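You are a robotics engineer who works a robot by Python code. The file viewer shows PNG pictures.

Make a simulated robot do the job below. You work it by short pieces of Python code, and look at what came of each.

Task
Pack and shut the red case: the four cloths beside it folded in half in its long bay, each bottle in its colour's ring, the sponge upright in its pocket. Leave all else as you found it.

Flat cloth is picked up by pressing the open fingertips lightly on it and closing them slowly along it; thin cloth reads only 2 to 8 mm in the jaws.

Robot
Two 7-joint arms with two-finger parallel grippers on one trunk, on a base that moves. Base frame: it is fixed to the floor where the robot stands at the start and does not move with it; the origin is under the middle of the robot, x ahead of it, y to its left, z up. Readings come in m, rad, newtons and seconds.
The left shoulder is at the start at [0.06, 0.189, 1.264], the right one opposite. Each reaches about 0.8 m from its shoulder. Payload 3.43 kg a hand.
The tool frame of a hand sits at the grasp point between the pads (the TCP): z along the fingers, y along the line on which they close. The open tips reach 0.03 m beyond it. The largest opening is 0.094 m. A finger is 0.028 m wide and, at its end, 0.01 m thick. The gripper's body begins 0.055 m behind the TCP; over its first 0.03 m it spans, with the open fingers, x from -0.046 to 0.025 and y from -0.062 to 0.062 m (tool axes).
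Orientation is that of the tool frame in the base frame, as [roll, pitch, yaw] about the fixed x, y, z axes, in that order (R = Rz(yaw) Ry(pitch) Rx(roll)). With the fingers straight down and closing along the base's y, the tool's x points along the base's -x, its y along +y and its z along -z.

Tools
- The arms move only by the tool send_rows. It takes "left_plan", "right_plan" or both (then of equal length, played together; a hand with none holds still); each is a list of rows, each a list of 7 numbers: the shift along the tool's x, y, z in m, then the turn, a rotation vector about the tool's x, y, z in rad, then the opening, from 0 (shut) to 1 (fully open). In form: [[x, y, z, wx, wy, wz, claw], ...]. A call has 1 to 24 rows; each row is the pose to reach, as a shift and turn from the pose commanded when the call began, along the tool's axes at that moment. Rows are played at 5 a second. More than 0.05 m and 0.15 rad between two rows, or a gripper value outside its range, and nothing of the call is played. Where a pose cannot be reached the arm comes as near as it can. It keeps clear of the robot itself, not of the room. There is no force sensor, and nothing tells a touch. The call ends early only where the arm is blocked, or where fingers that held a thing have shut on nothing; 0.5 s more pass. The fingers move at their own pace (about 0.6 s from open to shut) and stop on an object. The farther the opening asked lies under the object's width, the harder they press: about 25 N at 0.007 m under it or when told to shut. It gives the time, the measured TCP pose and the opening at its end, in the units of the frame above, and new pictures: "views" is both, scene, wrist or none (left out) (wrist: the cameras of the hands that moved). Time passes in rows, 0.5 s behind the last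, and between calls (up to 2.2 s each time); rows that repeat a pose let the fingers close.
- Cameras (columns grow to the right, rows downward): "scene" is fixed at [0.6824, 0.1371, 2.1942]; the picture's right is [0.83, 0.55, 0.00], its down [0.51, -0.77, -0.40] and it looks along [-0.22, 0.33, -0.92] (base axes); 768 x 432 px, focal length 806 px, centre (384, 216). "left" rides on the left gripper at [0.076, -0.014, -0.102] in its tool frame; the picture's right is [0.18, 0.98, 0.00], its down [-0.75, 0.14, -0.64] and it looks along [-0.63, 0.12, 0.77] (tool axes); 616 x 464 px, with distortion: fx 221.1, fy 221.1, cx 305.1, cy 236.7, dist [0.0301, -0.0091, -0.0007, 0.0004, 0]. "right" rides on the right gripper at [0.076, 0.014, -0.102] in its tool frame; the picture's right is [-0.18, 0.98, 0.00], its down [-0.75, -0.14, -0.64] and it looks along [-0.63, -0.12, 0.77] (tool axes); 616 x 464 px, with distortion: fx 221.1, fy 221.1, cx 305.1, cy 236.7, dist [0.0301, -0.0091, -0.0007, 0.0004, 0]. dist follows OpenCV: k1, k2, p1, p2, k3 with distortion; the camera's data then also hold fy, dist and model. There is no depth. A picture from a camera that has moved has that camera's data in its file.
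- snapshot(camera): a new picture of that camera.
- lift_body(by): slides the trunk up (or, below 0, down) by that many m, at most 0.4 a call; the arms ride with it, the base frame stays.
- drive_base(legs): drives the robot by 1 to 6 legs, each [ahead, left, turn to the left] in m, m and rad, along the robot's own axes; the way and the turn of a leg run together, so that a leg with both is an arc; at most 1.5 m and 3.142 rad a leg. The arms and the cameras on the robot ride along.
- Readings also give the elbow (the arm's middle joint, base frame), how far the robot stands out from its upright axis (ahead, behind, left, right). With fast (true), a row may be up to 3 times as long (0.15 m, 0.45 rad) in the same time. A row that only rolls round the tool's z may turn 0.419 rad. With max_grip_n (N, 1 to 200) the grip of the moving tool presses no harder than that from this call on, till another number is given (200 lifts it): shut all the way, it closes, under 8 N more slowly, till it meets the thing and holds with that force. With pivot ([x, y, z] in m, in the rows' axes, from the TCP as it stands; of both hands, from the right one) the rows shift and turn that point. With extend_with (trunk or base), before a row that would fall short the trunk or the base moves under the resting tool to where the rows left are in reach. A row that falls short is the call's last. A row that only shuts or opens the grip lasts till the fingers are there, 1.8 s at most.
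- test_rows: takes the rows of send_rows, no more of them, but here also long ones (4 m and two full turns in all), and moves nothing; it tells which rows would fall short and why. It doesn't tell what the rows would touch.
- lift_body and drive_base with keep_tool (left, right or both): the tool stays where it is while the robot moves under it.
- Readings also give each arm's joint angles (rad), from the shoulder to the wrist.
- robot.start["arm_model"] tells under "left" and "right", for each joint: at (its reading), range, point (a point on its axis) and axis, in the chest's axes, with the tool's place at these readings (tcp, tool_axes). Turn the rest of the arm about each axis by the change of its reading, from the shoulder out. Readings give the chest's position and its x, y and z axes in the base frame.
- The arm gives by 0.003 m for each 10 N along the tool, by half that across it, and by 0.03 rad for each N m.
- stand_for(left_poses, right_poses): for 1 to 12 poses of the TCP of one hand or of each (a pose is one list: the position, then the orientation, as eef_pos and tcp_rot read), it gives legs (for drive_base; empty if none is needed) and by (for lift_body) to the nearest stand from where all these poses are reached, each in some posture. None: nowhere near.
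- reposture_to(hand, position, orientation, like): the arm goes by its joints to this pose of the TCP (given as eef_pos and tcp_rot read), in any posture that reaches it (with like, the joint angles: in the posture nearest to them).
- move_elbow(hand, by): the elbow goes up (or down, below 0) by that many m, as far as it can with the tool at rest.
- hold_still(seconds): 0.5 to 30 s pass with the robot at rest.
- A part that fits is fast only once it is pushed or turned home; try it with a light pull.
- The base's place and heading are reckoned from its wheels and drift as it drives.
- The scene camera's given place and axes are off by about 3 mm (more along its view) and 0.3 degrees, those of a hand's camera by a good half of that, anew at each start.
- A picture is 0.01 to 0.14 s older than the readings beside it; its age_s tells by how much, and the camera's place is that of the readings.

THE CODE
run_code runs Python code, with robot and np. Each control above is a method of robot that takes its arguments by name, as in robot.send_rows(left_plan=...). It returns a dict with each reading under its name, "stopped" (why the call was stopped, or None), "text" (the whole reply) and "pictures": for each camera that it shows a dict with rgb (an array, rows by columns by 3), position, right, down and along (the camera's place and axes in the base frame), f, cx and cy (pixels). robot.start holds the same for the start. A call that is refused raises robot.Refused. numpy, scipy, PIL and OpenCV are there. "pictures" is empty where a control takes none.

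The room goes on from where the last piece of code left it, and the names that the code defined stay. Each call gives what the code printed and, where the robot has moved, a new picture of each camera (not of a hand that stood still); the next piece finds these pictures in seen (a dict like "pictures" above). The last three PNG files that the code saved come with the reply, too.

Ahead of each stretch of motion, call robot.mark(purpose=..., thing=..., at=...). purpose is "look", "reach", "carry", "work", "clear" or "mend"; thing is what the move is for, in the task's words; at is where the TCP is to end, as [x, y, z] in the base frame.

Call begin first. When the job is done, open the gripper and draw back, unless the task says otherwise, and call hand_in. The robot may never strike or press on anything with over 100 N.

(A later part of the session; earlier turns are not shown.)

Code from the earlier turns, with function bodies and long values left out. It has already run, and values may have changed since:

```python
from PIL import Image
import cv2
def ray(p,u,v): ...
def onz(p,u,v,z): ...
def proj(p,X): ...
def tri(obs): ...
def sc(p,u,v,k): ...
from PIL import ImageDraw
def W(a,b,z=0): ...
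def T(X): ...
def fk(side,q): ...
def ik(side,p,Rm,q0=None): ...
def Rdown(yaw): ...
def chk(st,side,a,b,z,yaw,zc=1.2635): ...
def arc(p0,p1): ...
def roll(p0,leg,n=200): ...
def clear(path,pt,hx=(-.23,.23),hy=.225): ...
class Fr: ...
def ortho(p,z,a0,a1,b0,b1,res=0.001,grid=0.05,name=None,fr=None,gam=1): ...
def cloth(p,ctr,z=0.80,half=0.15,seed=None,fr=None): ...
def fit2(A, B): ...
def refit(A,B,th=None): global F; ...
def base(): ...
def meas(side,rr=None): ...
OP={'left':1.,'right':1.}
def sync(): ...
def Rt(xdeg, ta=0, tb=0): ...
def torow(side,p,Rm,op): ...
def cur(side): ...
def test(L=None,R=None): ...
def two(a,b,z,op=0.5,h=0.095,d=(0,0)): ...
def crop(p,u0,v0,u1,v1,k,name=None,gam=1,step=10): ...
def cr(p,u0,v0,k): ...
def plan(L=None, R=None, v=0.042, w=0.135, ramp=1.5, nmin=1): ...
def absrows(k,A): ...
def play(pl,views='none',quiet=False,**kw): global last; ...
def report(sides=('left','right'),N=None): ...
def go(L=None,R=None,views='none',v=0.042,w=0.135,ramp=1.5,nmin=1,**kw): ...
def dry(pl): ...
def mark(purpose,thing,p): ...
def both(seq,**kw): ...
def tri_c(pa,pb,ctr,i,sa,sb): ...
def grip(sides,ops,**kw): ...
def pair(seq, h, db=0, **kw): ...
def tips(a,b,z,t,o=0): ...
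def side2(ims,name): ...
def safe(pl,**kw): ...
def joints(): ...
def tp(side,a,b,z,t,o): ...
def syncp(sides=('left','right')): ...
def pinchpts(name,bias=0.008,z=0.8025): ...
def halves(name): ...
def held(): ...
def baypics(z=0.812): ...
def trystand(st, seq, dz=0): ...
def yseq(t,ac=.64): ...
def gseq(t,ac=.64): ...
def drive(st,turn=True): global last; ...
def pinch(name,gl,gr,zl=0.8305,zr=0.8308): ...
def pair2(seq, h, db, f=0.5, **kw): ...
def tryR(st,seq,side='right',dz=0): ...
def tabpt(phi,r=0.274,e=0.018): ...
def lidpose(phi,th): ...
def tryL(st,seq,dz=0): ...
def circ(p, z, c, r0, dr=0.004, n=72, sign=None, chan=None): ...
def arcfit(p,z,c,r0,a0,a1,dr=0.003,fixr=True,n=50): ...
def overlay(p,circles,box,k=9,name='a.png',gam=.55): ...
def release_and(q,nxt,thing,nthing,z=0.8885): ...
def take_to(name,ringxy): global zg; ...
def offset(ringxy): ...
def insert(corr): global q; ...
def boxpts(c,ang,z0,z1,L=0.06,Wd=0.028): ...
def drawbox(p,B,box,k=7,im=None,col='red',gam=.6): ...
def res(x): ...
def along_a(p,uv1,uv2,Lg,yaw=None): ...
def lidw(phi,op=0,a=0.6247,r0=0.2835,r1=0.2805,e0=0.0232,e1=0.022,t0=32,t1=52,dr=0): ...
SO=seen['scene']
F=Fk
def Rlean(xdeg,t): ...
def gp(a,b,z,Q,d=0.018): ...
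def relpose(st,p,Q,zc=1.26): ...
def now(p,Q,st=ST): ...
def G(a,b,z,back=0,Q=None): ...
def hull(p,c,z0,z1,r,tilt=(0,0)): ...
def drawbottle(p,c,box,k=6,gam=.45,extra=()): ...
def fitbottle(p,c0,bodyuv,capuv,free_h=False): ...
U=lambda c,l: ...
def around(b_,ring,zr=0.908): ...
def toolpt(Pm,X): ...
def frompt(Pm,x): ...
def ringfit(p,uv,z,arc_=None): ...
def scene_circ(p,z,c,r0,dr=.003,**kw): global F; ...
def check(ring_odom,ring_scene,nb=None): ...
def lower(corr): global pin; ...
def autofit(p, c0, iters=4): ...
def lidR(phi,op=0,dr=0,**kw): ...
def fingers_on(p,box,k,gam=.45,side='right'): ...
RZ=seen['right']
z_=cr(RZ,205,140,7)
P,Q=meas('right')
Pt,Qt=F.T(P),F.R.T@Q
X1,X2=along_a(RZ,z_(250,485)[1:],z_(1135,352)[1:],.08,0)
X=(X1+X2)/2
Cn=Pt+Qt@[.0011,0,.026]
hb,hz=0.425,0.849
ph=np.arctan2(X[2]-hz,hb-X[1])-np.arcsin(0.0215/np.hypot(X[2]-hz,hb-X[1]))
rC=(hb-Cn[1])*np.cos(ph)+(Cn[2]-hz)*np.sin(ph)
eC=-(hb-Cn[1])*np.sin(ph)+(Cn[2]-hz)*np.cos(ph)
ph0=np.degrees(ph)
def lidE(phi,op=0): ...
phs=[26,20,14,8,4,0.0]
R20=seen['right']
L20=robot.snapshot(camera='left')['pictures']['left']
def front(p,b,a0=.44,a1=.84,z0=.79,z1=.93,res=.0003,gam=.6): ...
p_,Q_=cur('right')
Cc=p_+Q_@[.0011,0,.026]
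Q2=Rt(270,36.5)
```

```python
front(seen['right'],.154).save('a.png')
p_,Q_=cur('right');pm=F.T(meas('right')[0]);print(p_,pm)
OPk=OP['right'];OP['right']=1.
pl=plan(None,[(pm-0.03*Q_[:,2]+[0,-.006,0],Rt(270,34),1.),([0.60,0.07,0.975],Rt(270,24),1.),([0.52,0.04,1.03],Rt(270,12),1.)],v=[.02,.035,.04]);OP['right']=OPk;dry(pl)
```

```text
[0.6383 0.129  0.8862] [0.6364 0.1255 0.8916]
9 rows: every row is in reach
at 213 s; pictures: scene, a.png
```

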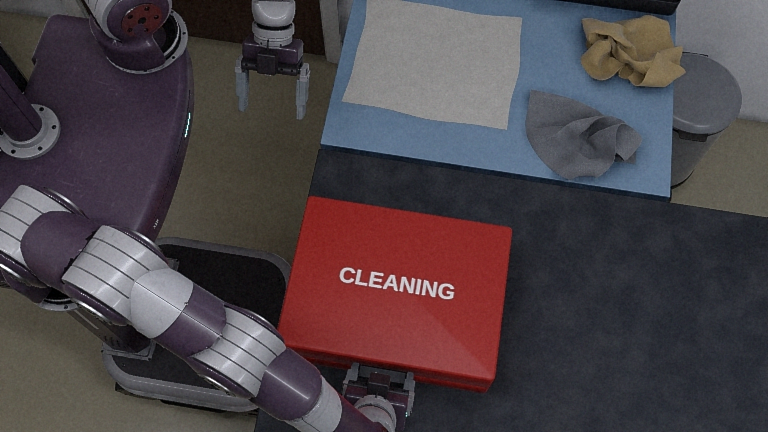

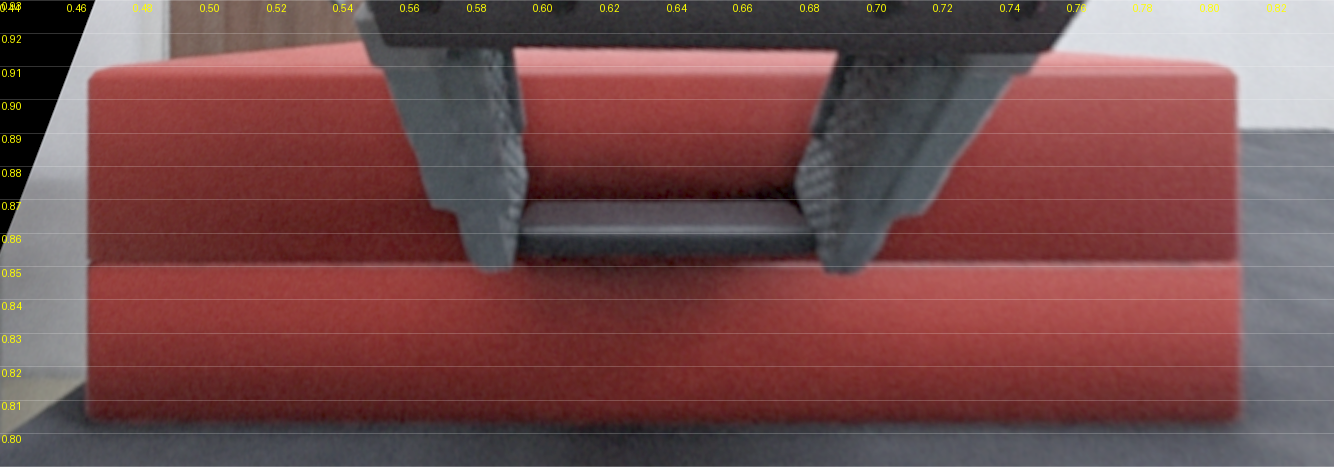

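```python
mark("clear","lid of the red case",[0.52,0.04,1.03])
ok=play({'right':np.array([torow('right',p_+[-.001,-.002,.001],Q_,1.),torow('right',p_+[-.0015,-.005,.004],Q_,1.)])},quiet=True)
if ok:
    safe(plan(None,[(pm-0.03*Q_[:,2]+[0,-.006,0],Rt(270,34),1.),([0.60,0.07,0.975],Rt(270,24),1.),([0.53,0.04,1.02],Rt(270,14),1.)],v=[.02,.035,.04]))
```

```text
right rows 8 at [0.534  0.0372 1.0221] err mm [ 4.  -2.8  2.1] rot [ 0.002  0.003 -0.004] w 0.0939 chest 1.261 t 216.6
at 217 s; pictures: scene, right
```

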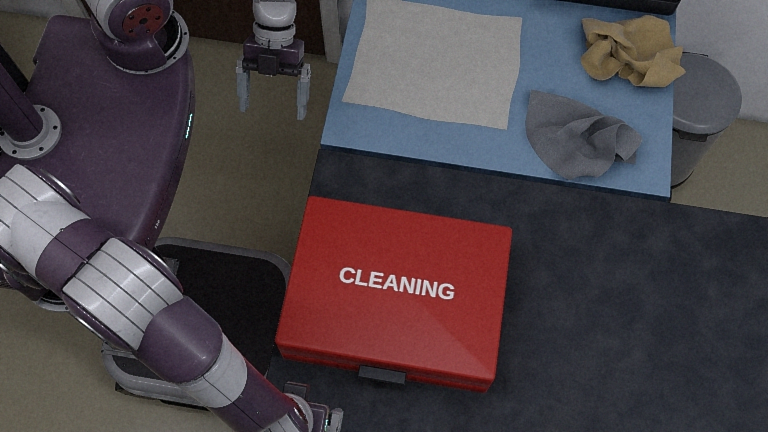

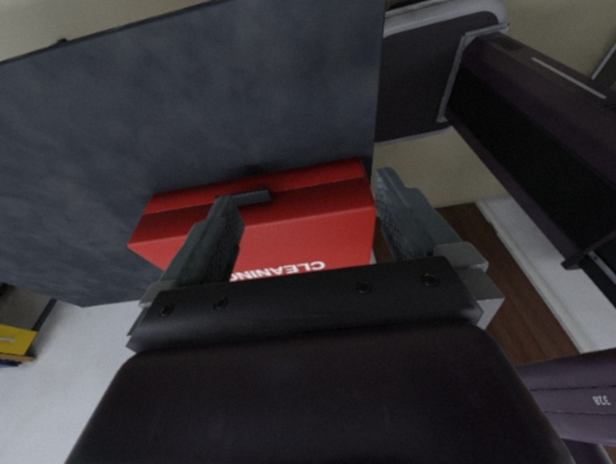

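```python
L21=robot.snapshot(camera='left')['pictures']['left'];S21=seen['scene']
side2([crop(L20,295,145,385,275,7,gam=.5),crop(L21,295,145,385,275,7,gam=.5)],'a.png')
crop(seen['right'],115,145,395,285,5,'b.png',.6)
d=np.abs(cv2.GaussianBlur(S21['rgb'],(0,0),1.5).astype(int)-cv2.GaussianBlur(SO['rgb'],(0,0),1.5)).max(2)
Image.fromarray(np.clip(d*6,0,255).astype(np.uint8)).resize((1152,648)).save('c.png')
```

```text
at 217 s; pictures: a.png, b.png, c.png
```

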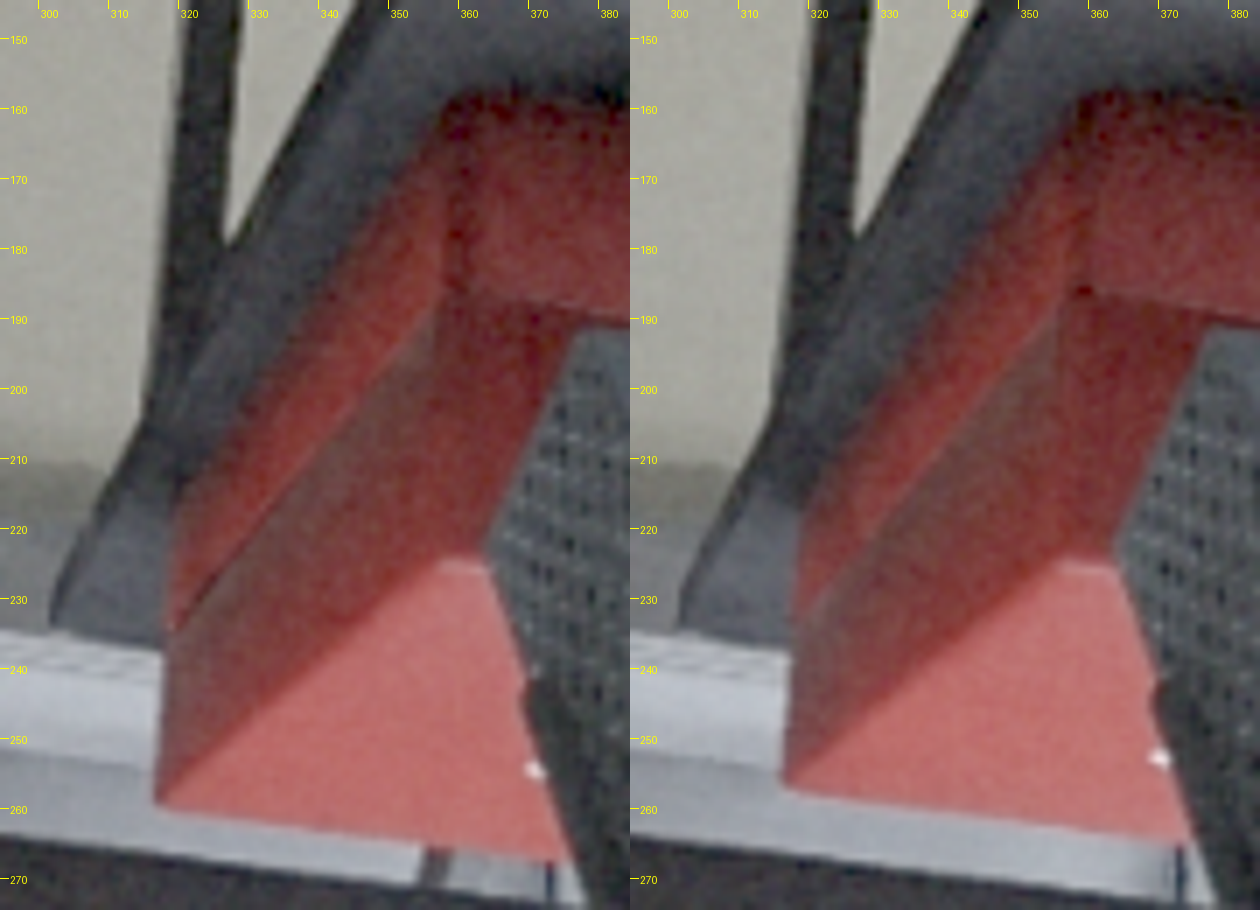

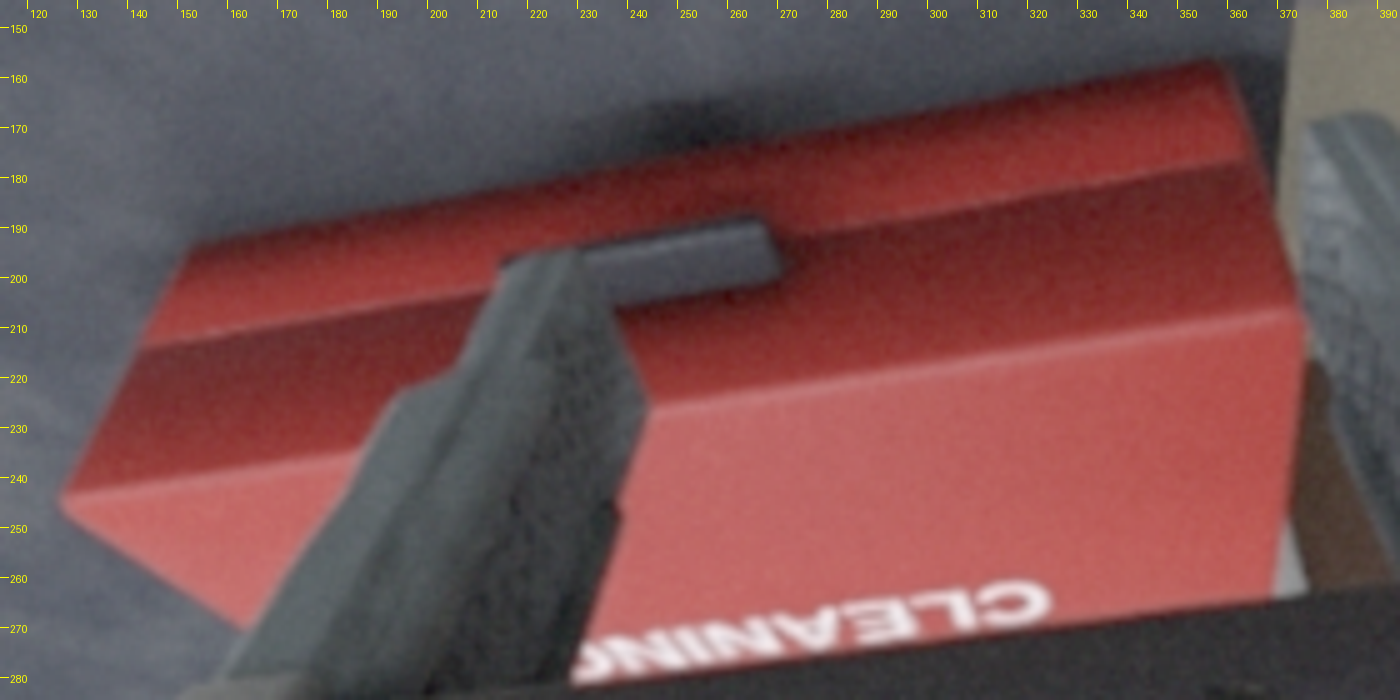

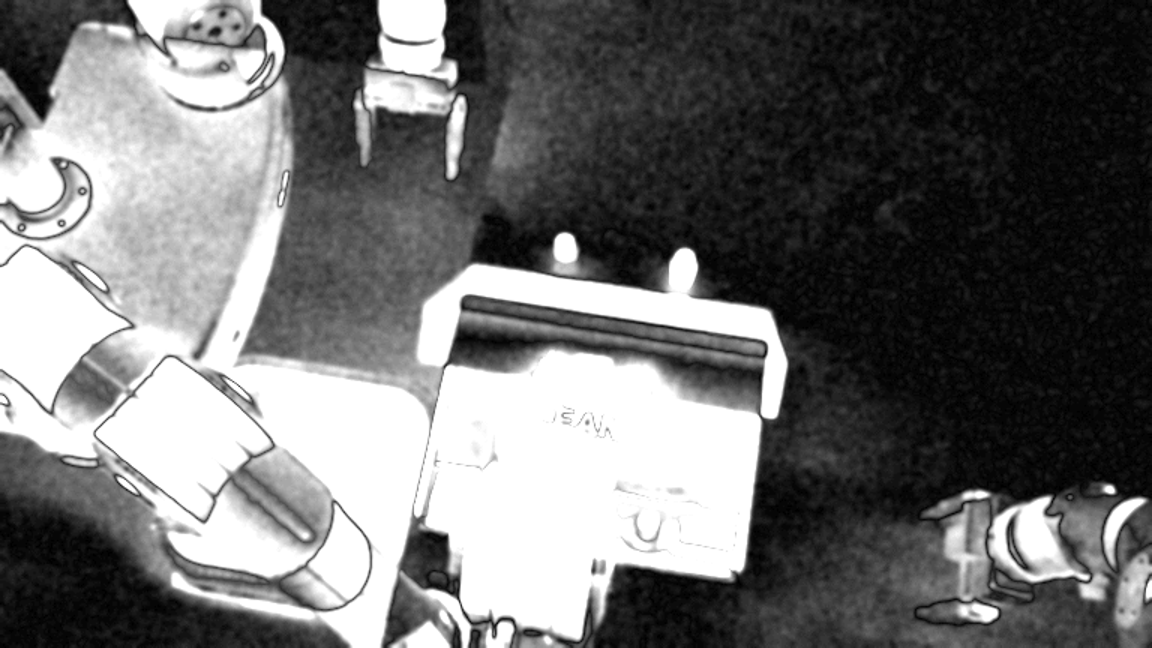

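Request:
hand_in()

```text
Handed in.
```

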